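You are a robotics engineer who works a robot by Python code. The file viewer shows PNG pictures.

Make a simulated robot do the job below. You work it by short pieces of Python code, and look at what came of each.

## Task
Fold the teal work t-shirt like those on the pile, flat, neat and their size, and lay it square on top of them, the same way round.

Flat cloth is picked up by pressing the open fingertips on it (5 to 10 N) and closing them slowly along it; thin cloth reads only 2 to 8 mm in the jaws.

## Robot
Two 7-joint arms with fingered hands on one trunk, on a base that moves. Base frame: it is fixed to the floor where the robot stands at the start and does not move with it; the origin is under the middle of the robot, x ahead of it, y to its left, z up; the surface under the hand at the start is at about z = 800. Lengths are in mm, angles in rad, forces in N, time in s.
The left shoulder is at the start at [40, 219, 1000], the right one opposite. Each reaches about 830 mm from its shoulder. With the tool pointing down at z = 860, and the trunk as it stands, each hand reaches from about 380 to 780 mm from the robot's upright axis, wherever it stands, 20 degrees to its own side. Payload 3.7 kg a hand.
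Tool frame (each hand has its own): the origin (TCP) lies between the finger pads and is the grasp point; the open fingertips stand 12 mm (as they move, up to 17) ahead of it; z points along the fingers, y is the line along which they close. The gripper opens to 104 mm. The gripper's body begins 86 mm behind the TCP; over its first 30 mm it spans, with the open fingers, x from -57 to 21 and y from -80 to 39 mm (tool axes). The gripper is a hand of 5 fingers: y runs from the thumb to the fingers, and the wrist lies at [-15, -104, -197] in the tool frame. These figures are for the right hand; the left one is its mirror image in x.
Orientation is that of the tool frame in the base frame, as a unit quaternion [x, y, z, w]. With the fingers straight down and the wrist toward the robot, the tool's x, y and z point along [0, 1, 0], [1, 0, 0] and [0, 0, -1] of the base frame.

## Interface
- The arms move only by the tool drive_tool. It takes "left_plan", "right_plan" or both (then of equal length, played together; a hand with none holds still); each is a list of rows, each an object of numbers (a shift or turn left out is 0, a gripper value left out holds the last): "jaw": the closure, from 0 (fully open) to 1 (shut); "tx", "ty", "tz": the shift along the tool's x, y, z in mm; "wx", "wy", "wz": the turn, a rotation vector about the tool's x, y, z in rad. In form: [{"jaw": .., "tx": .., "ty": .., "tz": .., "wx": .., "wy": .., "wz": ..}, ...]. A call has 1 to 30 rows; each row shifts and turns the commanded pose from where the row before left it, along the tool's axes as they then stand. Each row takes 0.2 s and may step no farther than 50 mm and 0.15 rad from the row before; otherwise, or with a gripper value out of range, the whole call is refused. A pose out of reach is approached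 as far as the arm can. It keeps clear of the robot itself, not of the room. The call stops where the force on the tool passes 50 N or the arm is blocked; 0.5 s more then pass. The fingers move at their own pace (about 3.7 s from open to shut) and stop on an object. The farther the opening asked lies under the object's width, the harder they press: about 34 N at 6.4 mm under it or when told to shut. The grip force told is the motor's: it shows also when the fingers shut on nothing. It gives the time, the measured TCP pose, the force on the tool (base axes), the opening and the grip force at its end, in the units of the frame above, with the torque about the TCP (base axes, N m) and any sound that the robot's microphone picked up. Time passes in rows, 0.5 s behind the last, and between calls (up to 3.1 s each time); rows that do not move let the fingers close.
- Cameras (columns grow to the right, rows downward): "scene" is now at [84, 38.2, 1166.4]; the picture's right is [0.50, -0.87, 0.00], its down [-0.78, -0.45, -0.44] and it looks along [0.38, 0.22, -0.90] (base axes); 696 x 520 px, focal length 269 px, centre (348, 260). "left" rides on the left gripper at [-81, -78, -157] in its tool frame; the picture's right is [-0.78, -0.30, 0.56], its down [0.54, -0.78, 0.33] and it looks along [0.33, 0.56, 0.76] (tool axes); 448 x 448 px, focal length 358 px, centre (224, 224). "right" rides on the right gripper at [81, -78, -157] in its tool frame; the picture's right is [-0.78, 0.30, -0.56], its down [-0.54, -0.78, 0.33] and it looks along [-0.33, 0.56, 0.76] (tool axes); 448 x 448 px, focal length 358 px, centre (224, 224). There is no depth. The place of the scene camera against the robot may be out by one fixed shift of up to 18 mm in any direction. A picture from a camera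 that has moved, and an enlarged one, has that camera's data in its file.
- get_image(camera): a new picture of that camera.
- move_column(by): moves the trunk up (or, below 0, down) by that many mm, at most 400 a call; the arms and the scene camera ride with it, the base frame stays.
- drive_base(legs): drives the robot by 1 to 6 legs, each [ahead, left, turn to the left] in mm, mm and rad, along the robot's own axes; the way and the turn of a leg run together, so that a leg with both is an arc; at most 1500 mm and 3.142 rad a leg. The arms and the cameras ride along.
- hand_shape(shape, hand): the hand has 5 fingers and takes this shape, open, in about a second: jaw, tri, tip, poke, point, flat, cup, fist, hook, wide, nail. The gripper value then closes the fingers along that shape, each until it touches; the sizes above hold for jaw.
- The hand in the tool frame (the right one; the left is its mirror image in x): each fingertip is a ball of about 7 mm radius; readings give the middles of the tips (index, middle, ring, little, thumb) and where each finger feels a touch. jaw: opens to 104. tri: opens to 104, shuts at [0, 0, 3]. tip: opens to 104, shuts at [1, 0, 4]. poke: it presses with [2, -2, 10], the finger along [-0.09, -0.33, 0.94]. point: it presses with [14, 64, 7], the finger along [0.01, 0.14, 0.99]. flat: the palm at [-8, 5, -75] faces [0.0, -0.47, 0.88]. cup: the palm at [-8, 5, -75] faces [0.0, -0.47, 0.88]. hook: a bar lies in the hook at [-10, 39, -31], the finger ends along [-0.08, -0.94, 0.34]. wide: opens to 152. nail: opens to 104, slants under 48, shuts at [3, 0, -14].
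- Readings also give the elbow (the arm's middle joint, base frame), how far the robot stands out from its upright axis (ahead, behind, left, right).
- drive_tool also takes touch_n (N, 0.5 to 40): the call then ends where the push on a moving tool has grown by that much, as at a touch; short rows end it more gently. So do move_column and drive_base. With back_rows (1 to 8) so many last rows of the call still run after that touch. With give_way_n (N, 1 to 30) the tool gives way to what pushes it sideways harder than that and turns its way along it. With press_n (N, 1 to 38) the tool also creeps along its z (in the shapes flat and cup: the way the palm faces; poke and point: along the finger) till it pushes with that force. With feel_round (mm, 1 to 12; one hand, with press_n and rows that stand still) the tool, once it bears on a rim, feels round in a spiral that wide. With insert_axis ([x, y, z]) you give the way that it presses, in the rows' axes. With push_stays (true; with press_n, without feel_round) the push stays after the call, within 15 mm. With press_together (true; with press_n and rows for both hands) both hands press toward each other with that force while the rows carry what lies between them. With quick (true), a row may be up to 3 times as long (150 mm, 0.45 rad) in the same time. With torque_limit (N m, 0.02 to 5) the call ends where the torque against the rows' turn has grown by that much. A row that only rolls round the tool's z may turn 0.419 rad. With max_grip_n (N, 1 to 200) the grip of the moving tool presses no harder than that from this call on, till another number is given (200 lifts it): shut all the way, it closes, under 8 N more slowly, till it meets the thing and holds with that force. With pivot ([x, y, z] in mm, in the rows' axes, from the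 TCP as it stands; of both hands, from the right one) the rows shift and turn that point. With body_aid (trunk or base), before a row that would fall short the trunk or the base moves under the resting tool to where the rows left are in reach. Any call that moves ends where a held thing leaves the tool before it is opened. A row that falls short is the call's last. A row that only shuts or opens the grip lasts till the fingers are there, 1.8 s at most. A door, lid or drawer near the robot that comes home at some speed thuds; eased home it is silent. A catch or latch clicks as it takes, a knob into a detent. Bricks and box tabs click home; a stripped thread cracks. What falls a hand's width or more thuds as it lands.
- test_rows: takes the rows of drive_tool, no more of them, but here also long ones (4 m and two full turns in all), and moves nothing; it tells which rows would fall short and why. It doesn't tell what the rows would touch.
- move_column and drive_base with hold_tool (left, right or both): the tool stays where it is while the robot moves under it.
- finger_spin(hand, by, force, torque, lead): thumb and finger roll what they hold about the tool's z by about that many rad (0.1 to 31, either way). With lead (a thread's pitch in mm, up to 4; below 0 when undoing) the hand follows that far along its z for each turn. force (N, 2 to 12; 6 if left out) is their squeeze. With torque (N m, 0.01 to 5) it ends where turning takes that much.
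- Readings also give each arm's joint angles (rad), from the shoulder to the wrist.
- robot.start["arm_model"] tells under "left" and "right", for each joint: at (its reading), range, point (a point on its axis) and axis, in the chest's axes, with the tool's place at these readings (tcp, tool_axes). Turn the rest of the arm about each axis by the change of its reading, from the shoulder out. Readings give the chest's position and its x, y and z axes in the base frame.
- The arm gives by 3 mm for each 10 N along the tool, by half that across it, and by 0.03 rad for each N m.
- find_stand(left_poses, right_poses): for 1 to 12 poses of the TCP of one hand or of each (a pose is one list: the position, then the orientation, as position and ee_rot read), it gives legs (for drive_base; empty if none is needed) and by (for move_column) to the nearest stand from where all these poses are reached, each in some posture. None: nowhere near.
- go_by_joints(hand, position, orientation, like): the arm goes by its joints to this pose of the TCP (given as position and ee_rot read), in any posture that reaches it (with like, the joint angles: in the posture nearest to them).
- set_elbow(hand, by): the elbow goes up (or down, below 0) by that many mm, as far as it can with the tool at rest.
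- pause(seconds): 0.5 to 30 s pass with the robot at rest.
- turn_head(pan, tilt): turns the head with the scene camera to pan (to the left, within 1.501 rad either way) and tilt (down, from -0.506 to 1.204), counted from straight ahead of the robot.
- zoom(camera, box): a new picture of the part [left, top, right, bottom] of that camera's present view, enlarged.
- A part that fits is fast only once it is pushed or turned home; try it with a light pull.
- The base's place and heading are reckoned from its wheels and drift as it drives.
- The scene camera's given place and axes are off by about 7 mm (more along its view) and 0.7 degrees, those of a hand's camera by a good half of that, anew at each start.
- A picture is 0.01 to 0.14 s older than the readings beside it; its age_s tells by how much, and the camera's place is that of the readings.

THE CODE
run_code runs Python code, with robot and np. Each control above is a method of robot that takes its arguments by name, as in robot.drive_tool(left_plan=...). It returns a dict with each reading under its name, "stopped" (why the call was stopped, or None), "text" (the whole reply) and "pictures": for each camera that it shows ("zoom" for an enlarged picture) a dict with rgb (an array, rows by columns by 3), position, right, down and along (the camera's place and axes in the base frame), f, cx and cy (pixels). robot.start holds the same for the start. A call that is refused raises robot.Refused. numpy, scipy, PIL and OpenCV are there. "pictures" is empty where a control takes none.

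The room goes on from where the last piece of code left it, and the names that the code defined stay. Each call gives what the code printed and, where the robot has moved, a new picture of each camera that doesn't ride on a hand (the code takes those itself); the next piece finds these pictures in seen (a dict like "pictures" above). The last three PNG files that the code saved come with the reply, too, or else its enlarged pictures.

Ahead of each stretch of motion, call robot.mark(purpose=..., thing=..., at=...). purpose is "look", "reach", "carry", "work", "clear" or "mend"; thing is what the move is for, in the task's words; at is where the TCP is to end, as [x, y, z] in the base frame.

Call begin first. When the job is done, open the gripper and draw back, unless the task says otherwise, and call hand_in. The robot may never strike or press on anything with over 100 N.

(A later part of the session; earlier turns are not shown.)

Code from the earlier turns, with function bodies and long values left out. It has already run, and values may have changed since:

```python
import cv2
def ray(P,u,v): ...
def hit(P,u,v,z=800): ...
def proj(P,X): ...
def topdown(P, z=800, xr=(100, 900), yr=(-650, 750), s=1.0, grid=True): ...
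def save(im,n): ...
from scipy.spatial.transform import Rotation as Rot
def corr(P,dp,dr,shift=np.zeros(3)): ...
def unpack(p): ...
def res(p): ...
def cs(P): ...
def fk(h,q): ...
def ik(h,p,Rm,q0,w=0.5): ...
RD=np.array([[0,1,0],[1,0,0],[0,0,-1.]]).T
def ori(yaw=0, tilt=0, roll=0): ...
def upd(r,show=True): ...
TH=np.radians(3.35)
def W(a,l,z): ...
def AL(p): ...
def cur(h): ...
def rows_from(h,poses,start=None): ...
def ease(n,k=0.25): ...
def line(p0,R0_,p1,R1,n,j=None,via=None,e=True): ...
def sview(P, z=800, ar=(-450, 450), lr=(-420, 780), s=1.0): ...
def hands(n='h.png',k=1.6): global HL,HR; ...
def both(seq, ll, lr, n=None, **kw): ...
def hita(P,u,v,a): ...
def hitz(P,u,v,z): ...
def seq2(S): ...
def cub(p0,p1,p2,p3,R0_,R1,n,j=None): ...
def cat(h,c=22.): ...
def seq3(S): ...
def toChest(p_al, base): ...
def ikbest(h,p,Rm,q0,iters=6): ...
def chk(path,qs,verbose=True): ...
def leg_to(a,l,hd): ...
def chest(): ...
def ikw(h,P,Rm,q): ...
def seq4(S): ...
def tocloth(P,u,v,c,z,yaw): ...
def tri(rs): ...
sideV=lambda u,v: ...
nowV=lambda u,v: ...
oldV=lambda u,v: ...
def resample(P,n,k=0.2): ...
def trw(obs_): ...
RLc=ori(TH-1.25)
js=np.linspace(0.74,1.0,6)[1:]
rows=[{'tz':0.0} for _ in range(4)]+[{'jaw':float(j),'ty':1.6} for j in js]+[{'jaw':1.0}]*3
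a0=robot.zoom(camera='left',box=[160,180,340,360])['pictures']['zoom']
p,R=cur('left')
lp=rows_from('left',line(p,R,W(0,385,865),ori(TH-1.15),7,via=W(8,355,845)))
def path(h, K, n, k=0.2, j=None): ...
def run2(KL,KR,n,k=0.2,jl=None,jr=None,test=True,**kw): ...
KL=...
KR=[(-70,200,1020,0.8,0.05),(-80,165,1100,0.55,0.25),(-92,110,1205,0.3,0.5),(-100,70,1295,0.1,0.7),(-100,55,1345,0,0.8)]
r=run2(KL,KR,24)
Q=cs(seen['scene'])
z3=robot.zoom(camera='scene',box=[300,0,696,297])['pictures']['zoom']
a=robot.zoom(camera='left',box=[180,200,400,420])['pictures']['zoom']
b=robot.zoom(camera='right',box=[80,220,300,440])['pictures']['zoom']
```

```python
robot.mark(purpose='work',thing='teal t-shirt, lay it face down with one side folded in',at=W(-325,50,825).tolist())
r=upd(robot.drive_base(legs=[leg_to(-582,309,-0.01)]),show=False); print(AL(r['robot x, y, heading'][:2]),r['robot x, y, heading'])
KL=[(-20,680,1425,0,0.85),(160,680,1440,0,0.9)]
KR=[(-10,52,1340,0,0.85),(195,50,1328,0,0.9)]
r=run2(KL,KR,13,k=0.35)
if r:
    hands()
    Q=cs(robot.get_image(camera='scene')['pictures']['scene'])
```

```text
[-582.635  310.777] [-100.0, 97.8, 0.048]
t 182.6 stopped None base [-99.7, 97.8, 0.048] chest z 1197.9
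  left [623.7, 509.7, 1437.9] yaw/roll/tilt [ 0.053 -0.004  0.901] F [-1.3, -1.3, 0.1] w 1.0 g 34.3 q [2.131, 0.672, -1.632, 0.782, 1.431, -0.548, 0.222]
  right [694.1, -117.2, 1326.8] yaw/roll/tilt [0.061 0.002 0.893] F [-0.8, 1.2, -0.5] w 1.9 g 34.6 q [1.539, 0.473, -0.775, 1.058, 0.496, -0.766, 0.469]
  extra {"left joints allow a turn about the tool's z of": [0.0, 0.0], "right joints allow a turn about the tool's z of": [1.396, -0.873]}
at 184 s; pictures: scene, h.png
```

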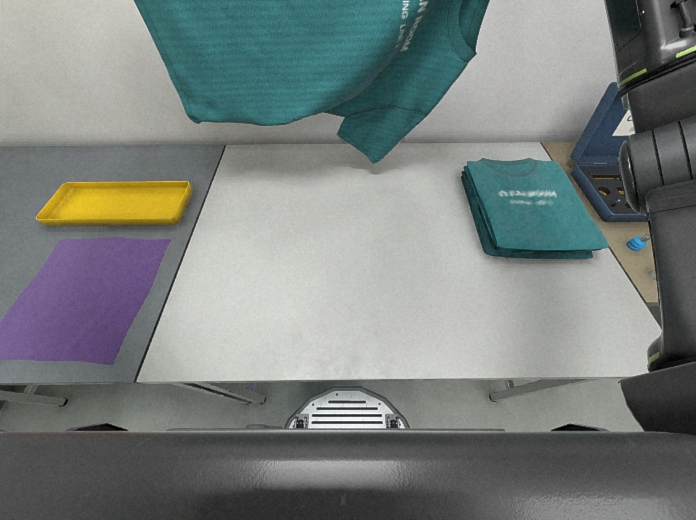

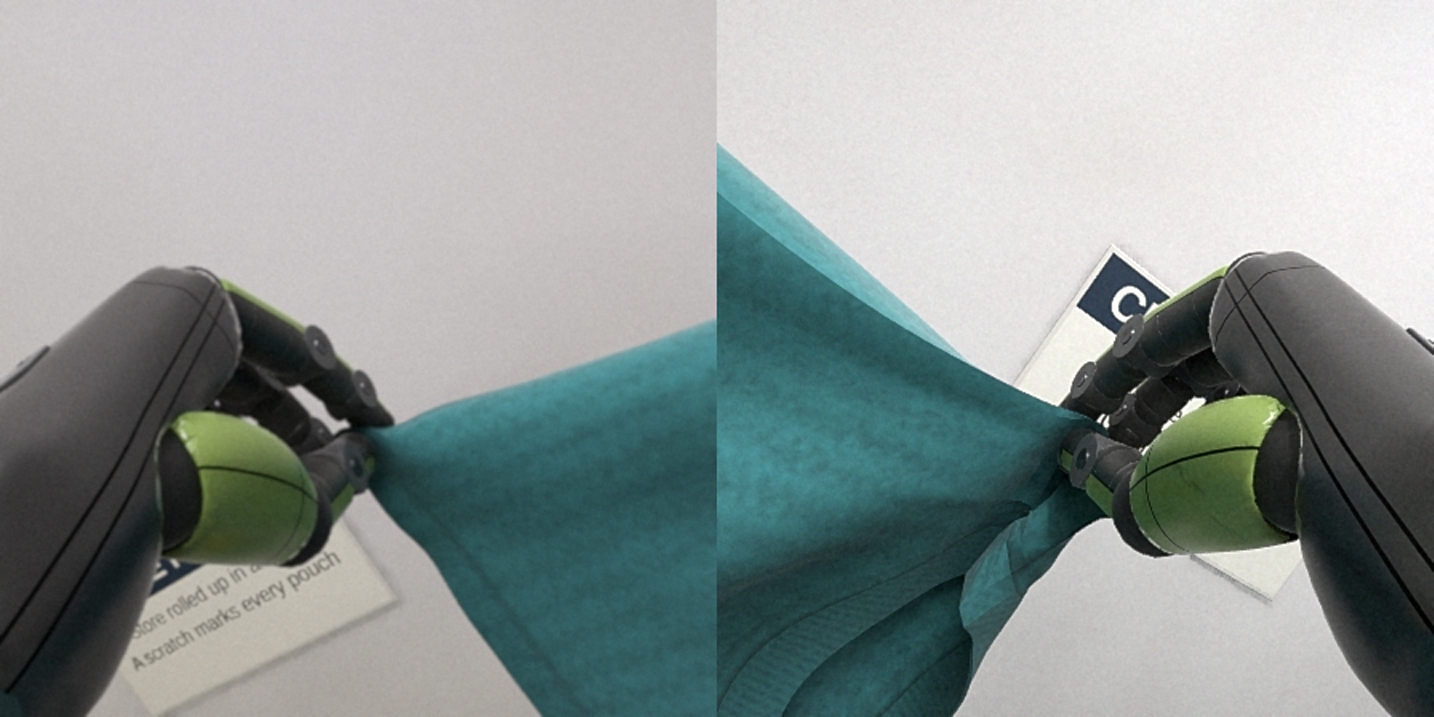

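```python
print('tip',hita(Q,375,163,215),'underarm',hita(Q,337,135,205),'armpit',hita(Q,322,112,200),'side',hita(Q,270,125,180),'hem corner',hita(Q,195,123,170),'neck',hita(Q,477,53,205))
KL=[(135,680,1412,0,0.88),(70,680,1340,0,0.8),(0,680,1265,0,0.7),(-120,680,1150,0,0.5),(-220,680,1055,0,0.25)]
KR=[(160,50,1297,0,0.88),(80,50,1225,0,0.8),(0,50,1150,0,0.7),(-120,50,1035,0,0.5),(-220,50,940,0,0.2)]
r=run2(KL,KR,26,k=0.15)
if r:
    hands()
    z=robot.zoom(camera='scene',box=[110,130,560,420])['pictures']['zoom']; save(cv2.resize(z['rgb'],None,fx=1.6,fy=1.6,interpolation=cv2.INTER_CUBIC),'z.png')
```

```text
tip [215. 215. 849.] underarm [205. 327. 948.] armpit [ 200.  363. 1013.] side [180. 495. 992.] hem corner [ 170.  675. 1005.] neck [ 205.   21. 1134.]
right hand would fall short: row 22, 23, 24 (row 22: joint 4 at its end (1 is at the shoulder); short by 22.0 mm and 0.052 rad; the last pose is in reach with the trunk moved by -250.0 mm; with body_aid the robot looks for a place from which the rows are in reach)
left fingertips at the last pose, as now bent (base frame): [[255.0, 479.0, 1055.0], [237.0, 498.0, 1058.0], [240.0, 515.0, 1058.0], [238.0, 530.0, 1070.0], [243.0, 487.0, 1060.0]]
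right fingertips at the last pose, as now bent (base frame): [[294.0, -133.0, 935.0], [289.0, -152.0, 935.0], [285.0, -168.0, 938.0], [286.0, -182.0, 950.0], [283.0, -139.0, 939.0]]
at 185 s; pictures: scene
```

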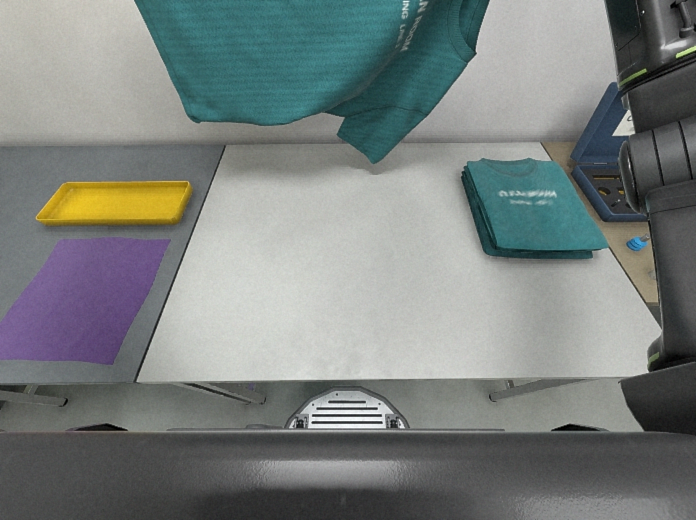

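```python
Q1=Q; pL1=cur('left')[0].copy()
KL=[(115,680,1395,0,0.87),(65,680,1335,0,0.83)]
KR=[(135,50,1280,0,0.87),(70,50,1222,0,0.83)]
r=run2(KL,KR,10,k=0.3)
if r:
    hands()
    Q2=cs(robot.get_image(camera='scene')['pictures']['scene']); pL2=cur('left')[0].copy()
```

```text
t 187.4 stopped None base [-99.7, 97.8, 0.048] chest z 1199.7
  left [524.2, 504.1, 1335.2] yaw/roll/tilt [0.063 0.006 0.831] F [-1.3, -1.3, 0.1] w 1.0 g 34.2 q [2.169, 1.117, -1.749, 1.576, 0.956, -0.665, 0.805]
  right [568.0, -123.8, 1220.6] yaw/roll/tilt [ 0.058 -0.004  0.839] F [-0.5, 1.1, -0.6] w 1.9 g 34.0 q [1.134, 0.808, -0.698, 1.827, 0.363, -1.025, 0.787]
  extra {"left joints allow a turn about the tool's z of": [0.175, -2.443], "right joints allow a turn about the tool's z of": [3.491, -3.491]}
at 189 s; pictures: scene, h.png
```

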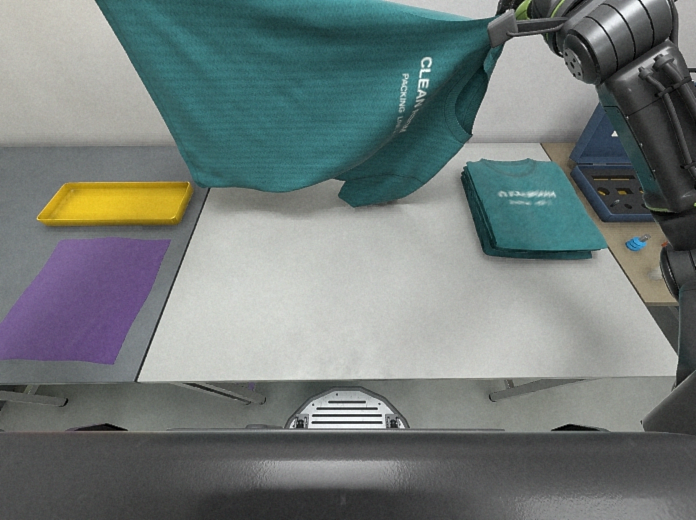

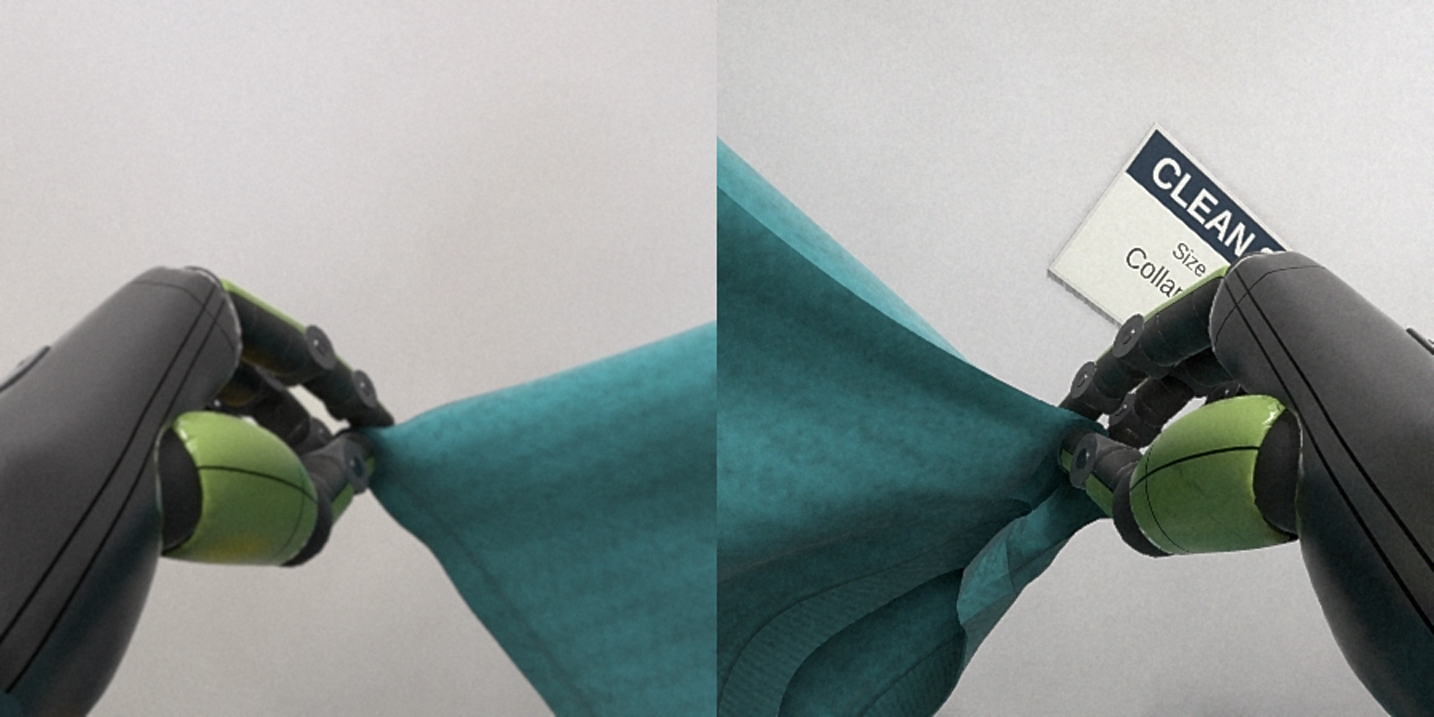

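```python
def shifted(P,d): Q_=dict(P); Q_['position']=P['position']+d; return Q_
z1=cv2.resize(Q1['rgb'][95:145,170:240],None,fx=8,fy=8,interpolation=cv2.INTER_CUBIC); z2=cv2.resize(Q2['rgb'][158:208,170:240],None,fx=8,fy=8,interpolation=cv2.INTER_CUBIC)
save(np.hstack([z1,z2]),'z0.png')
print('corner',trw([(shifted(Q1,pL2-pL1),195,123),(Q2,201,186)]),'TCP',AL(pL2),pL2[2])
print('belly',trw([(shifted(Q1,pL2-pL1),272,125),(Q2,276,192)]))
z=robot.zoom(camera='scene',box=[90,0,530,330])['pictures']['zoom']; save(cv2.resize(z['rgb'],None,fx=1.6,fy=1.6,interpolation=cv2.INTER_CUBIC),'z.png')
```

```text
corner (array([ 44., 663., 918.]), [3, 3]) TCP [ 64.24  679.908] 1335.2
belly (array([ -0., 468., 937.]), [1, 1])
at 190 s; pictures: z0.png, z.png
```

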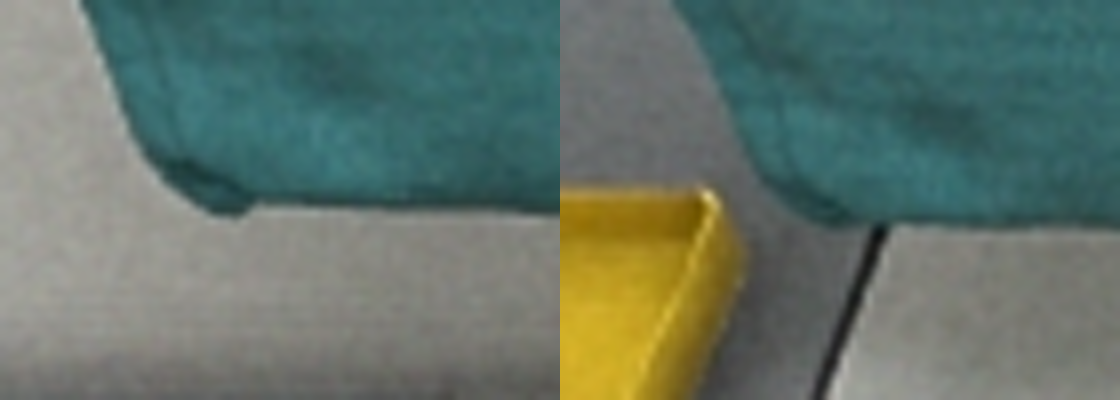

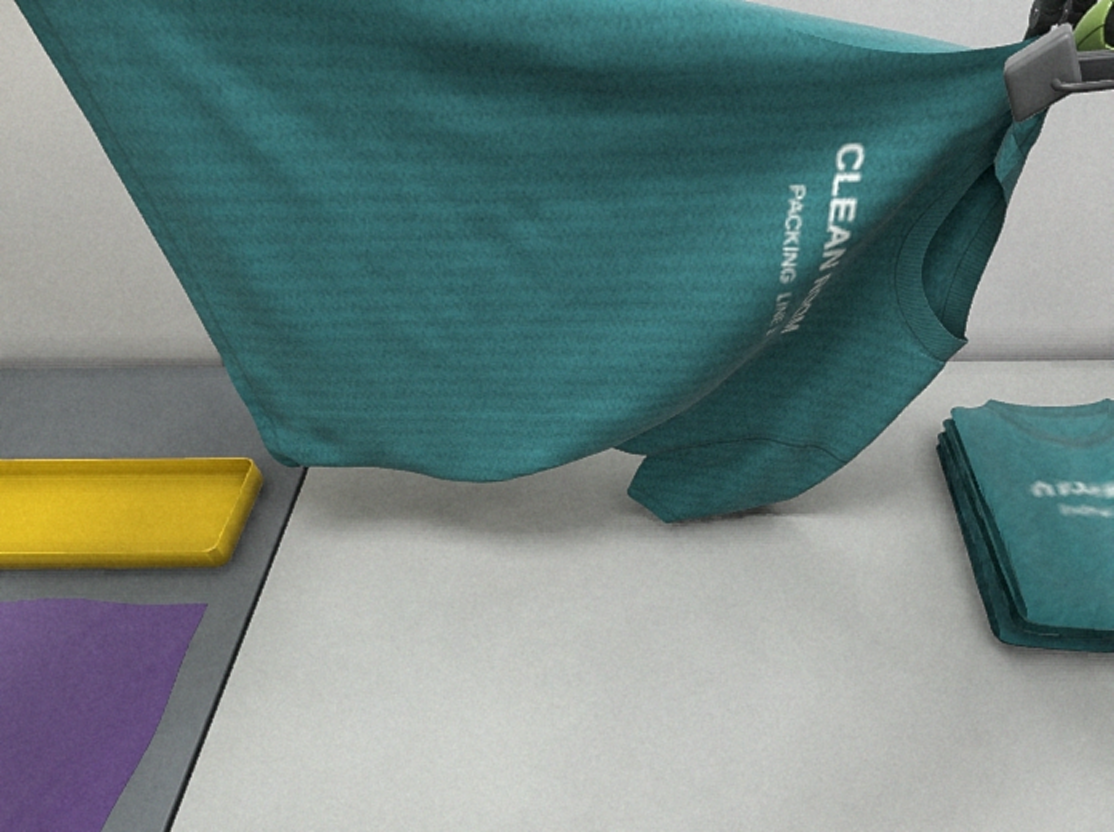

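```python
KL=[(0,680,1275,0,0.72),(-90,680,1190,0,0.45),(-170,680,1112,0,0.15),(-215,680,1068,0,0.0)]
KR=[(0,50,1158,0,0.7),(-90,50,1073,0,0.35),(-170,50,995,0,0.0),(-215,50,951,0,-0.15)]
r=run2(KL,KR,20,k=0.15)
if r:
    hands()
    z=robot.zoom(camera='scene',box=[100,130,540,420])['pictures']['zoom']; save(cv2.resize(z['rgb'],None,fx=1.6,fy=1.6,interpolation=cv2.INTER_CUBIC),'z.png')
```

```text
t 194.2 stopped None base [-99.7, 97.8, 0.048] chest z 1198.7
  left [243.5, 486.8, 1069.4] yaw/roll/tilt [ 0.059 -0.006 -0.003] F [-0.1, -1.2, -0.3] w 1.0 g 34.3 q [2.187, 1.723, -1.85, 2.32, 1.361, -1.347, 0.63]
  right [280.2, -139.9, 952.7] yaw/roll/tilt [ 0.051  0.007 -0.153] F [0.5, 0.6, -0.6] w 1.9 g 33.6 q [0.712, 1.23, -0.77, 2.4, 0.955, -1.478, 1.028]
  extra {"left joints allow a turn about the tool's z of": [3.665, -2.269], "right joints allow a turn about the tool's z of": [1.745, -4.014]}
at 195 s; pictures: scene, h.png, z.png
```

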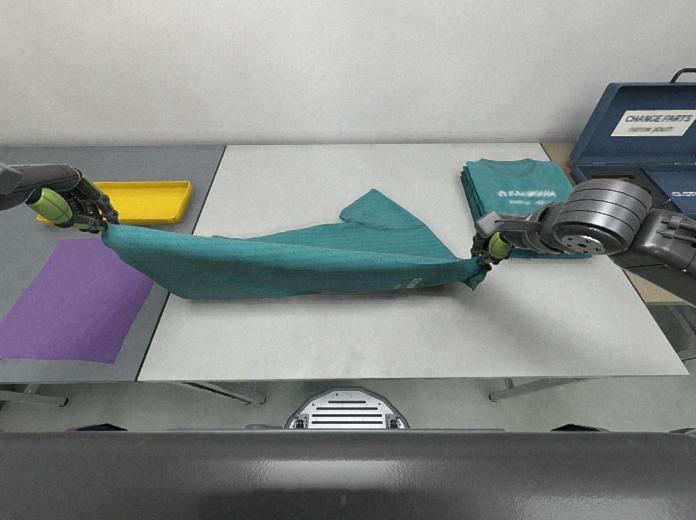

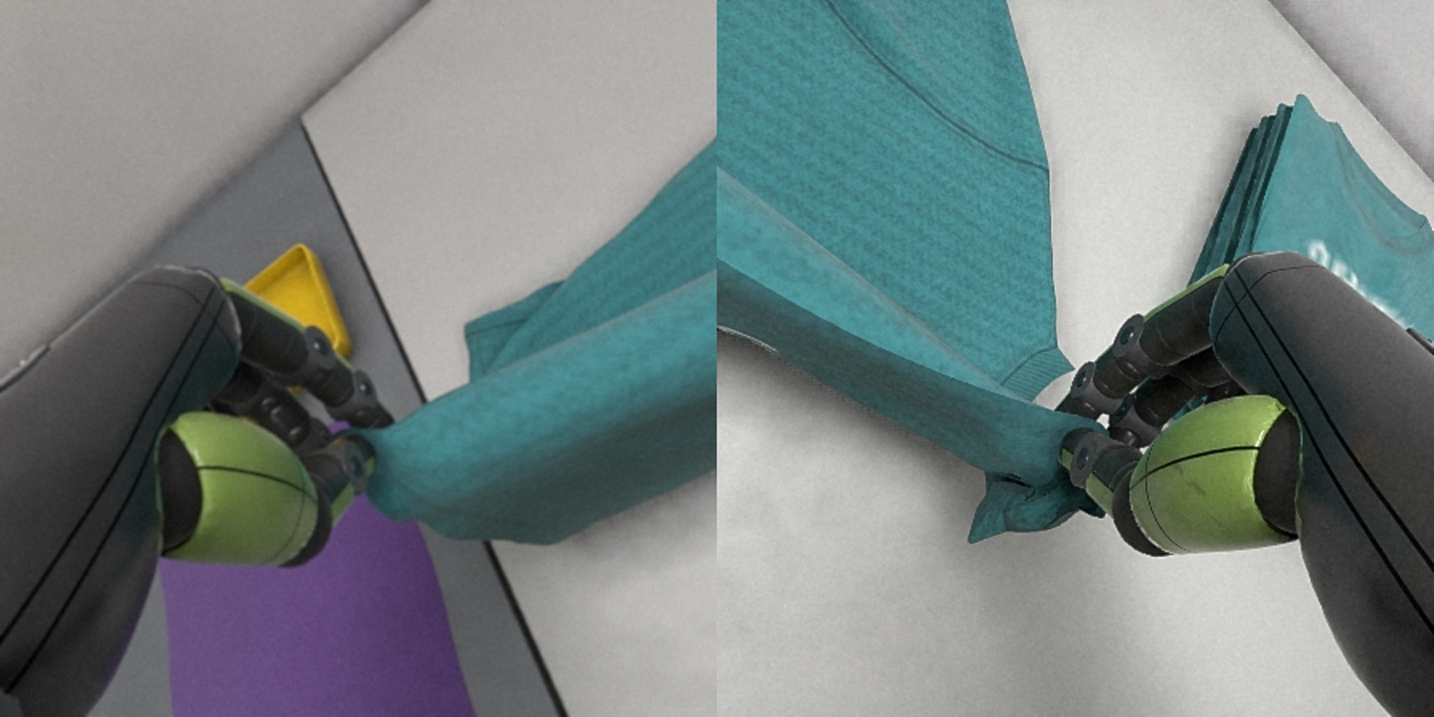

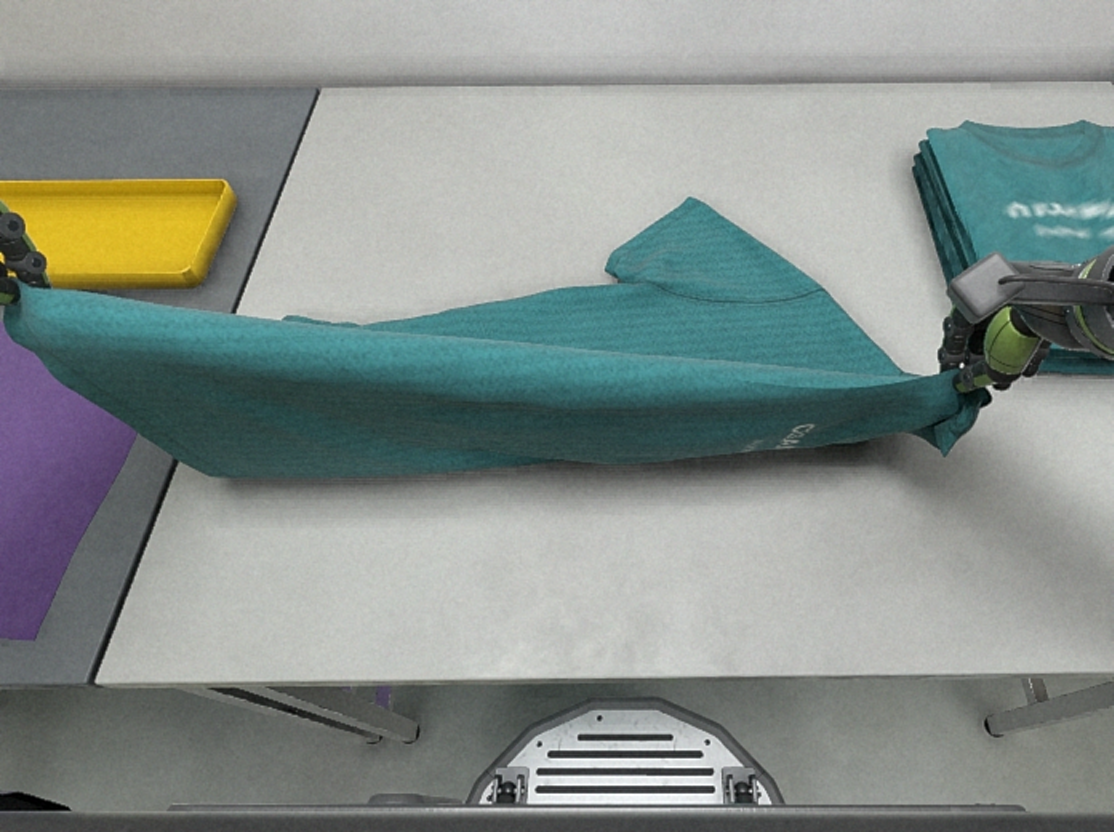

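```python
zq=cs(z)
print('B neck',hitz(HR,(1075-717)/1.6,368/1.6,803),'B shoulder',hitz(HR,(1048-717)/1.6,170/1.6,803),hitz(zq,822/1.6,288/1.6,800))
print('tip',hitz(zq,690/1.6,197/1.6,800),'armpit',hitz(zq,622/1.6,284/1.6,800),'hem corner',hitz(zq,285/1.6,317/1.6,800),hitz(HL,466/1.6,324/1.6,805))
print('hanging base',hitz(zq,218/1.6,476/1.6,830),hitz(zq,600/1.6,464/1.6,820))
a=robot.zoom(camera='left',box=[260,130,400,270])['pictures']['zoom'];b=robot.zoom(camera='right',box=[130,220,270,360])['pictures']['zoom']
save(cv2.resize(np.hstack([a['rgb'],b['rgb']]),None,fx=1.6,fy=1.6,interpolation=cv2.INTER_CUBIC),'t0.png')
```

```text
B neck [-112.    4.  803.] B shoulder [  4.  84. 803.] [ 11.  84. 800.]
tip [158. 222. 800.] armpit [ 20. 306. 800.] hem corner [-22. 670. 800.] [-24. 674. 805.]
hanging base [-223.  664.  830.] [-211.  328.  820.]
at 195 s; pictures: t0.png
```

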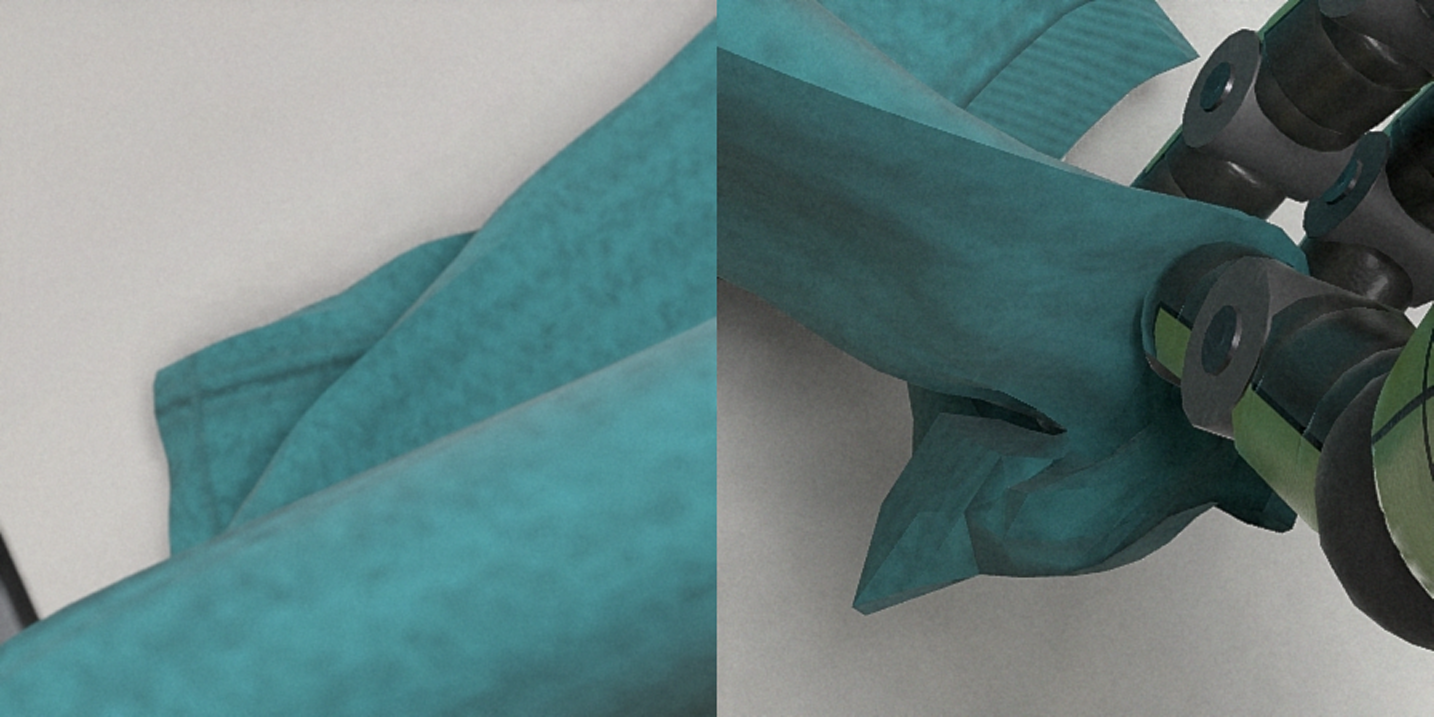

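```python
KL=[(-262,681,1020,0,-0.1),(-305,682,975,0,-0.18),(-328,683,940,0,-0.2),(-322,684,910,0,-0.15),(-290,684,872,0,-0.05),(-262,683,842,0,0.05),(-250,682,828,0,0.1)]
KR=[(-260,50,905,0,-0.28),(-300,50,862,0,-0.36),(-322,50,838,0,-0.4),(-329,50,829,0,-0.4),(-331,50,826,0,-0.4),(-332,50,824,0,-0.4),(-332,50,823,0,-0.4)]
r=run2(KL,KR,20,k=0.15)
if r:
    hands()
    z=robot.zoom(camera='scene',box=[110,150,570,400])['pictures']['zoom']; save(sview(cs(z),z=804,ar=(-420,220),lr=(-80,760),s=1.5),'t0.png')
```

```text
t 199.7 stopped None base [-99.7, 97.8, 0.048] chest z 1198.5
  left [209.9, 489.1, 829.1] yaw/roll/tilt [0.06  0.003 0.099] F [-0.6, -0.7, 0.4] w 1.0 g 33.6 q [1.803, 1.74, -2.555, 2.255, 0.134, -0.614, 1.325]
  right [165.1, -149.3, 823.7] yaw/roll/tilt [ 0.066 -0.004 -0.402] F [1.2, 0.7, 1.8] w 1.9 g 33.9 q [0.356, 1.307, -0.979, 2.431, 0.712, -1.281, 1.127]
  extra {"left joints allow a turn about the tool's z of": [0.349, -1.745], "right joints allow a turn about the tool's z of": [1.745, -4.189]}
at 200 s; pictures: scene, h.png, t0.png
```

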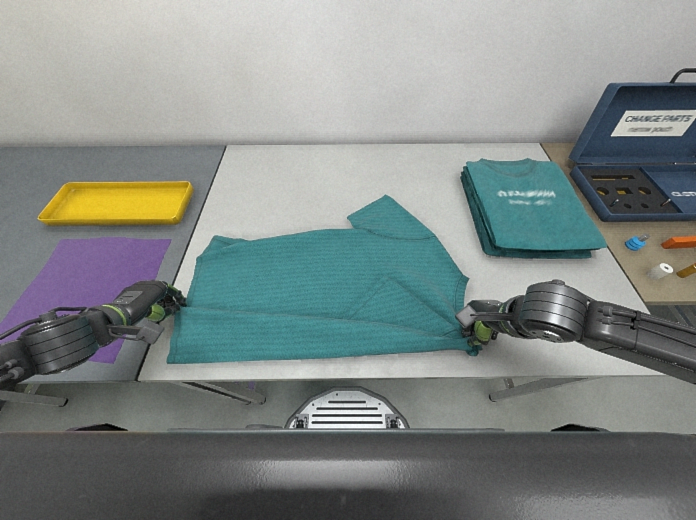

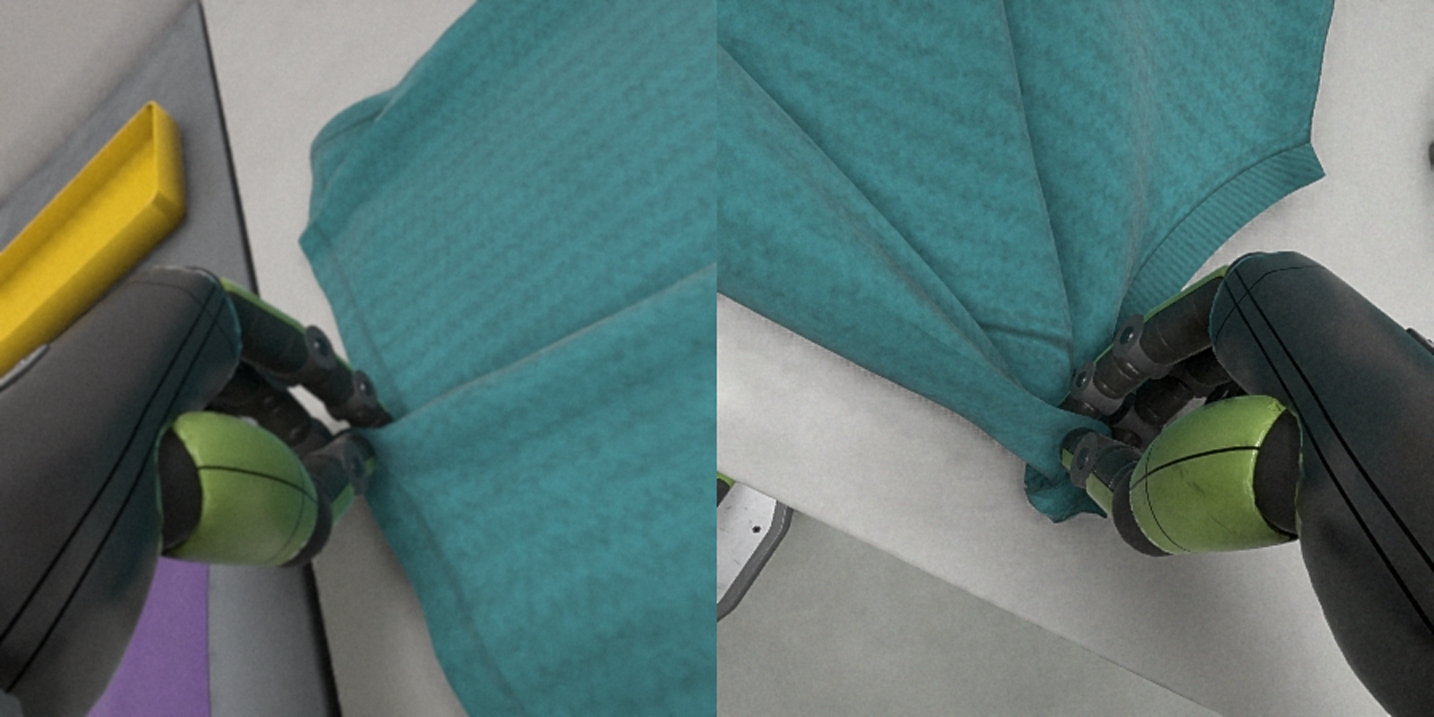

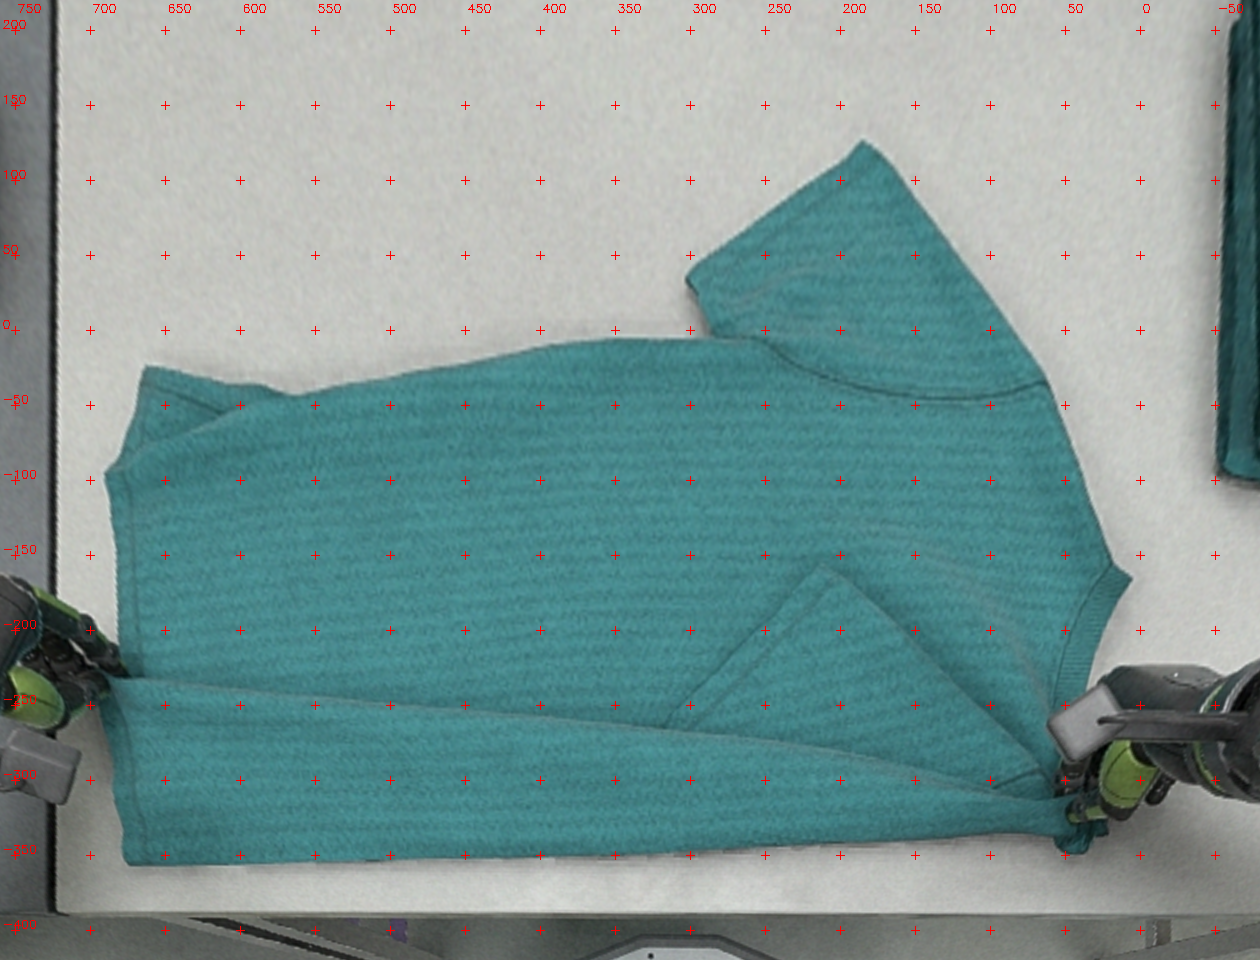

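```python
robot.mark(purpose='clear',thing='teal t-shirt, shoulder of the near fold',at=W(-290,20,900).tolist())
P=[]
for i,j in enumerate([0.94,0.885,0.83,0.775,0.72,0.665]):
    P.append((W(-332-1.5*(i+1),50,823+1.5*(i+1)),ori(TH,-0.4),j))
P+=[(W(-341,49,840),ori(TH,-0.42),0.62),(W(-339,46,853),ori(TH,-0.45),0.62),(W(-333,40,870),ori(TH,-0.47),0.62),(W(-322,30,887),ori(TH,-0.46),0.62),(W(-308,20,898),ori(TH,-0.42),0.62),(W(-298,14,903),ori(TH,-0.4),0.62)]
rp=rows_from('right',P)
t=robot.test_rows(right_plan=rp); print(t['text'])
if 'every row is in reach' in t['text']:
    r=upd(robot.drive_tool(right_plan=rp))
    hands()
    z=robot.zoom(camera='scene',box=[110,150,570,400])['pictures']['zoom']; save(sview(cs(z),z=804,ar=(-420,220),lr=(-80,760),s=1.5),'t0.png')
    z3=robot.zoom(camera='scene',box=[380,270,510,368])['pictures']['zoom']; save(cv2.resize(z3['rgb'],None,fx=1.5,fy=1.5,interpolation=cv2.INTER_CUBIC),'z.png')
```

```text
every row is in reach
right fingertips at the last pose, as now bent (base frame): [[213.0, -174.0, 892.0], [209.0, -193.0, 895.0], [208.0, -208.0, 900.0], [215.0, -223.0, 910.0], [205.0, -179.0, 901.0]]
t 203.1 stopped None base [-99.7, 97.8, 0.048] chest z 1198.5
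  left [210.9, 489.2, 828.2] yaw/roll/tilt [0.06  0.003 0.099] F [-0.6, -0.4, 0.6] w 1.0 g 34.3 q [1.805, 1.735, -2.559, 2.251, 0.131, -0.613, 1.332]
  right [201.6, -182.0, 901.4] yaw/roll/tilt [ 0.059  0.003 -0.399] F [0.4, -0.2, 0.0] w 38.2 g 0.1 q [0.522, 1.456, -0.81, 2.419, 1.087, -1.314, 0.965]
  extra {"right joints allow a turn about the tool's z of": [1.92, -4.014]}
at 203 s; pictures: scene, h.png, t0.png, z.png
```

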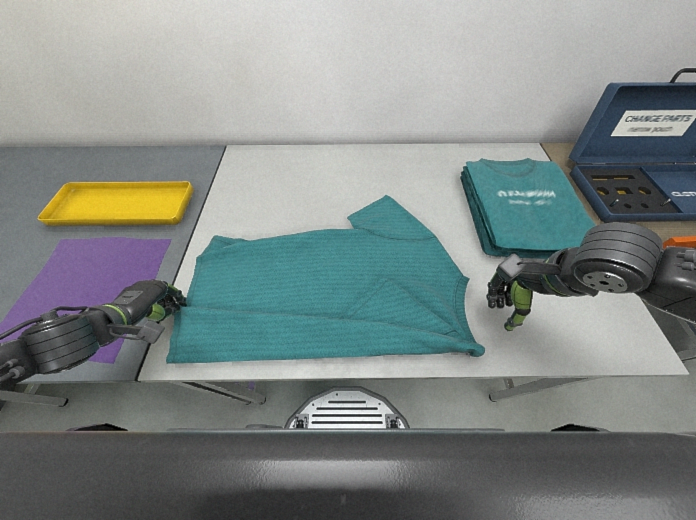

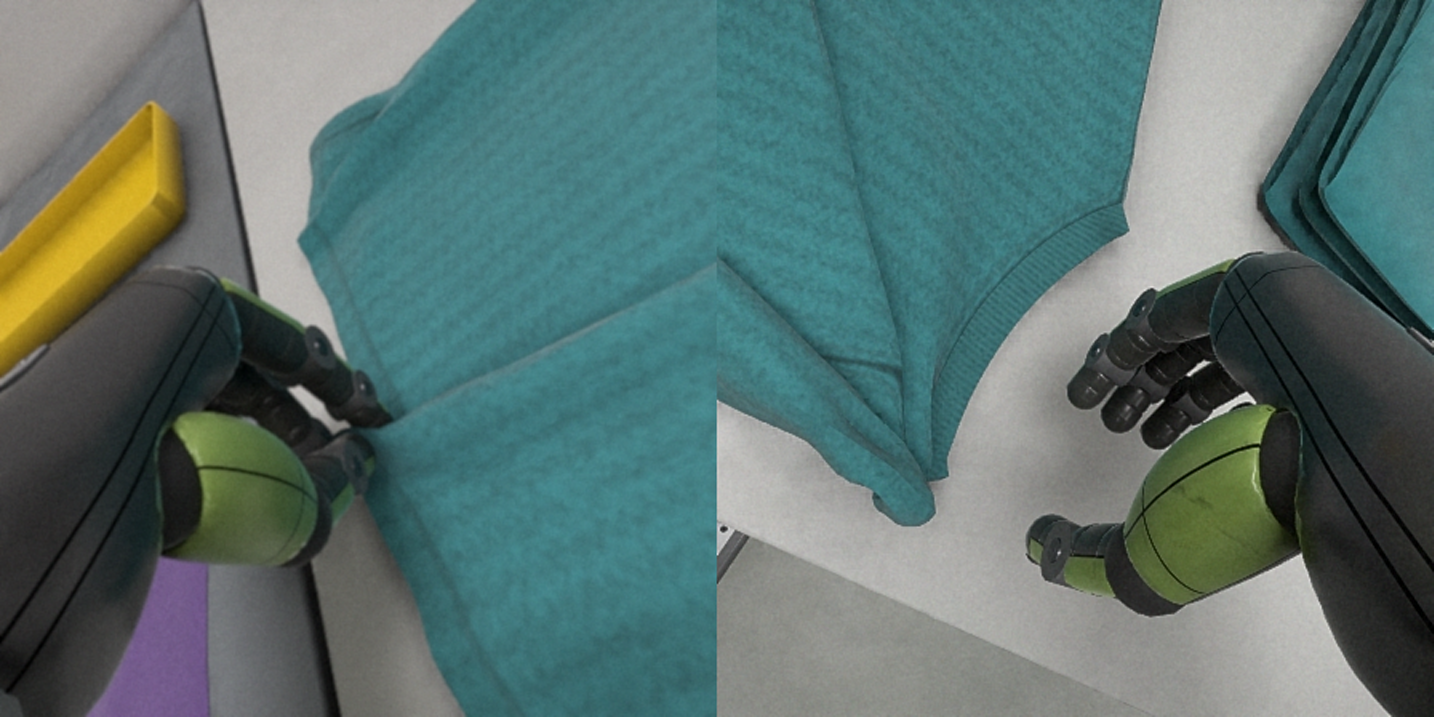

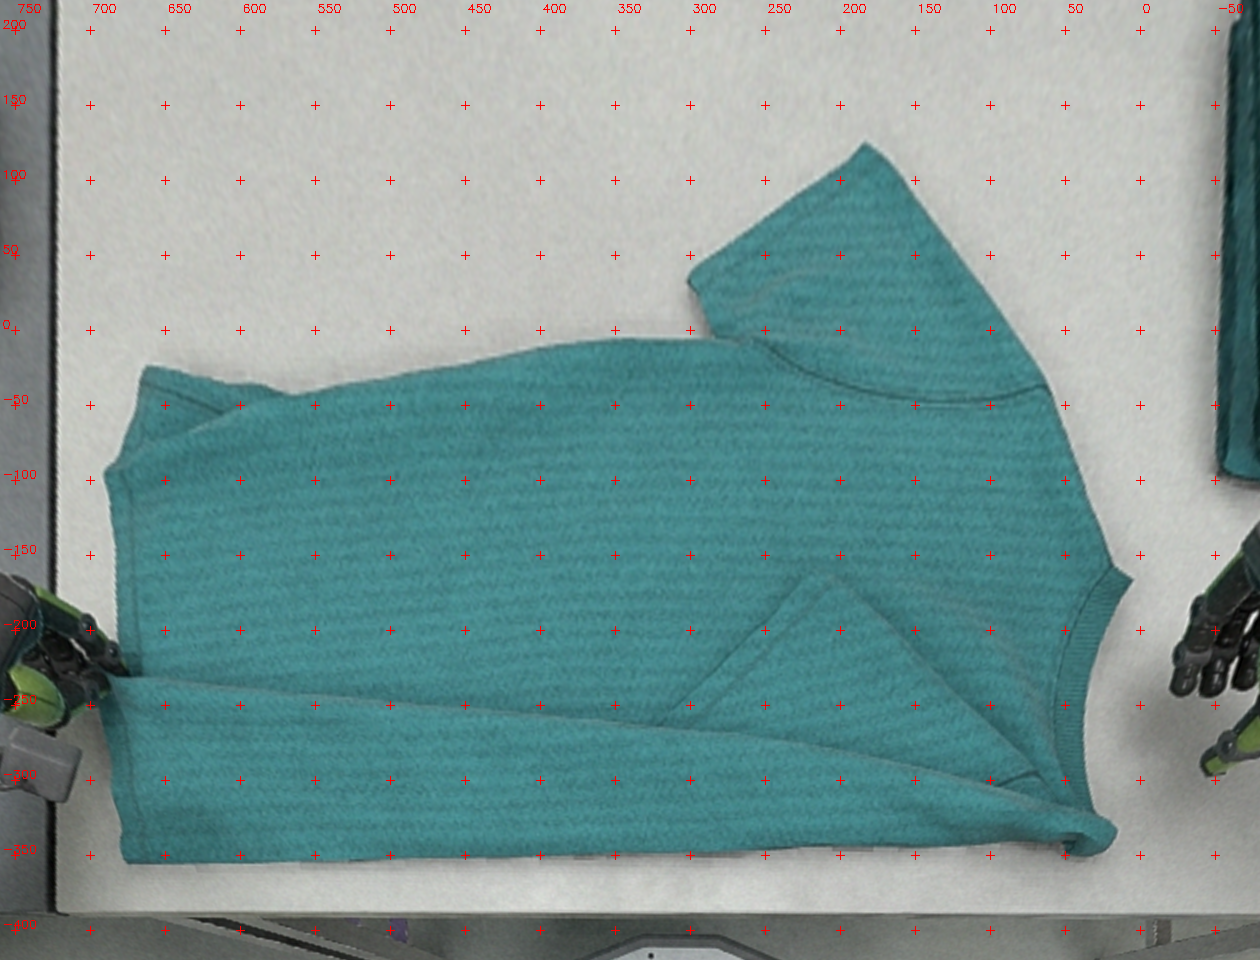

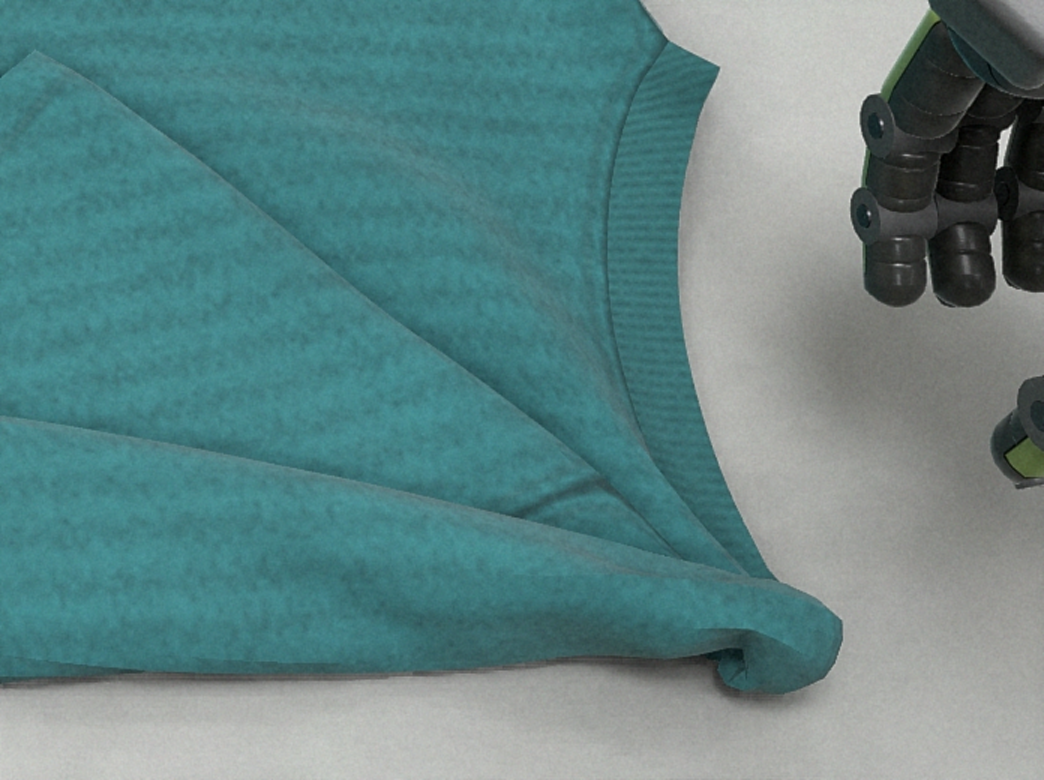

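```python
a=robot.zoom(camera='left',box=[165,40,295,170])['pictures']['zoom'];b=robot.zoom(camera='right',box=[50,230,170,350])['pictures']['zoom']
save(cv2.resize(np.hstack([a['rgb'],b['rgb']]),None,fx=1.6,fy=1.6,interpolation=cv2.INTER_CUBIC),'h.png')
z1=robot.zoom(camera='scene',box=[175,215,291,302])['pictures']['zoom']; z2=robot.zoom(camera='scene',box=[330,255,446,342])['pictures']['zoom']
save(np.hstack([z1['rgb'],z2['rgb']]),'z.png')
save(sview(cs(z2),z=806,ar=(-290,-120),lr=(100,340),s=4),'t0.png')
```

```text
at 203 s; pictures: h.png, z.png, t0.png
```

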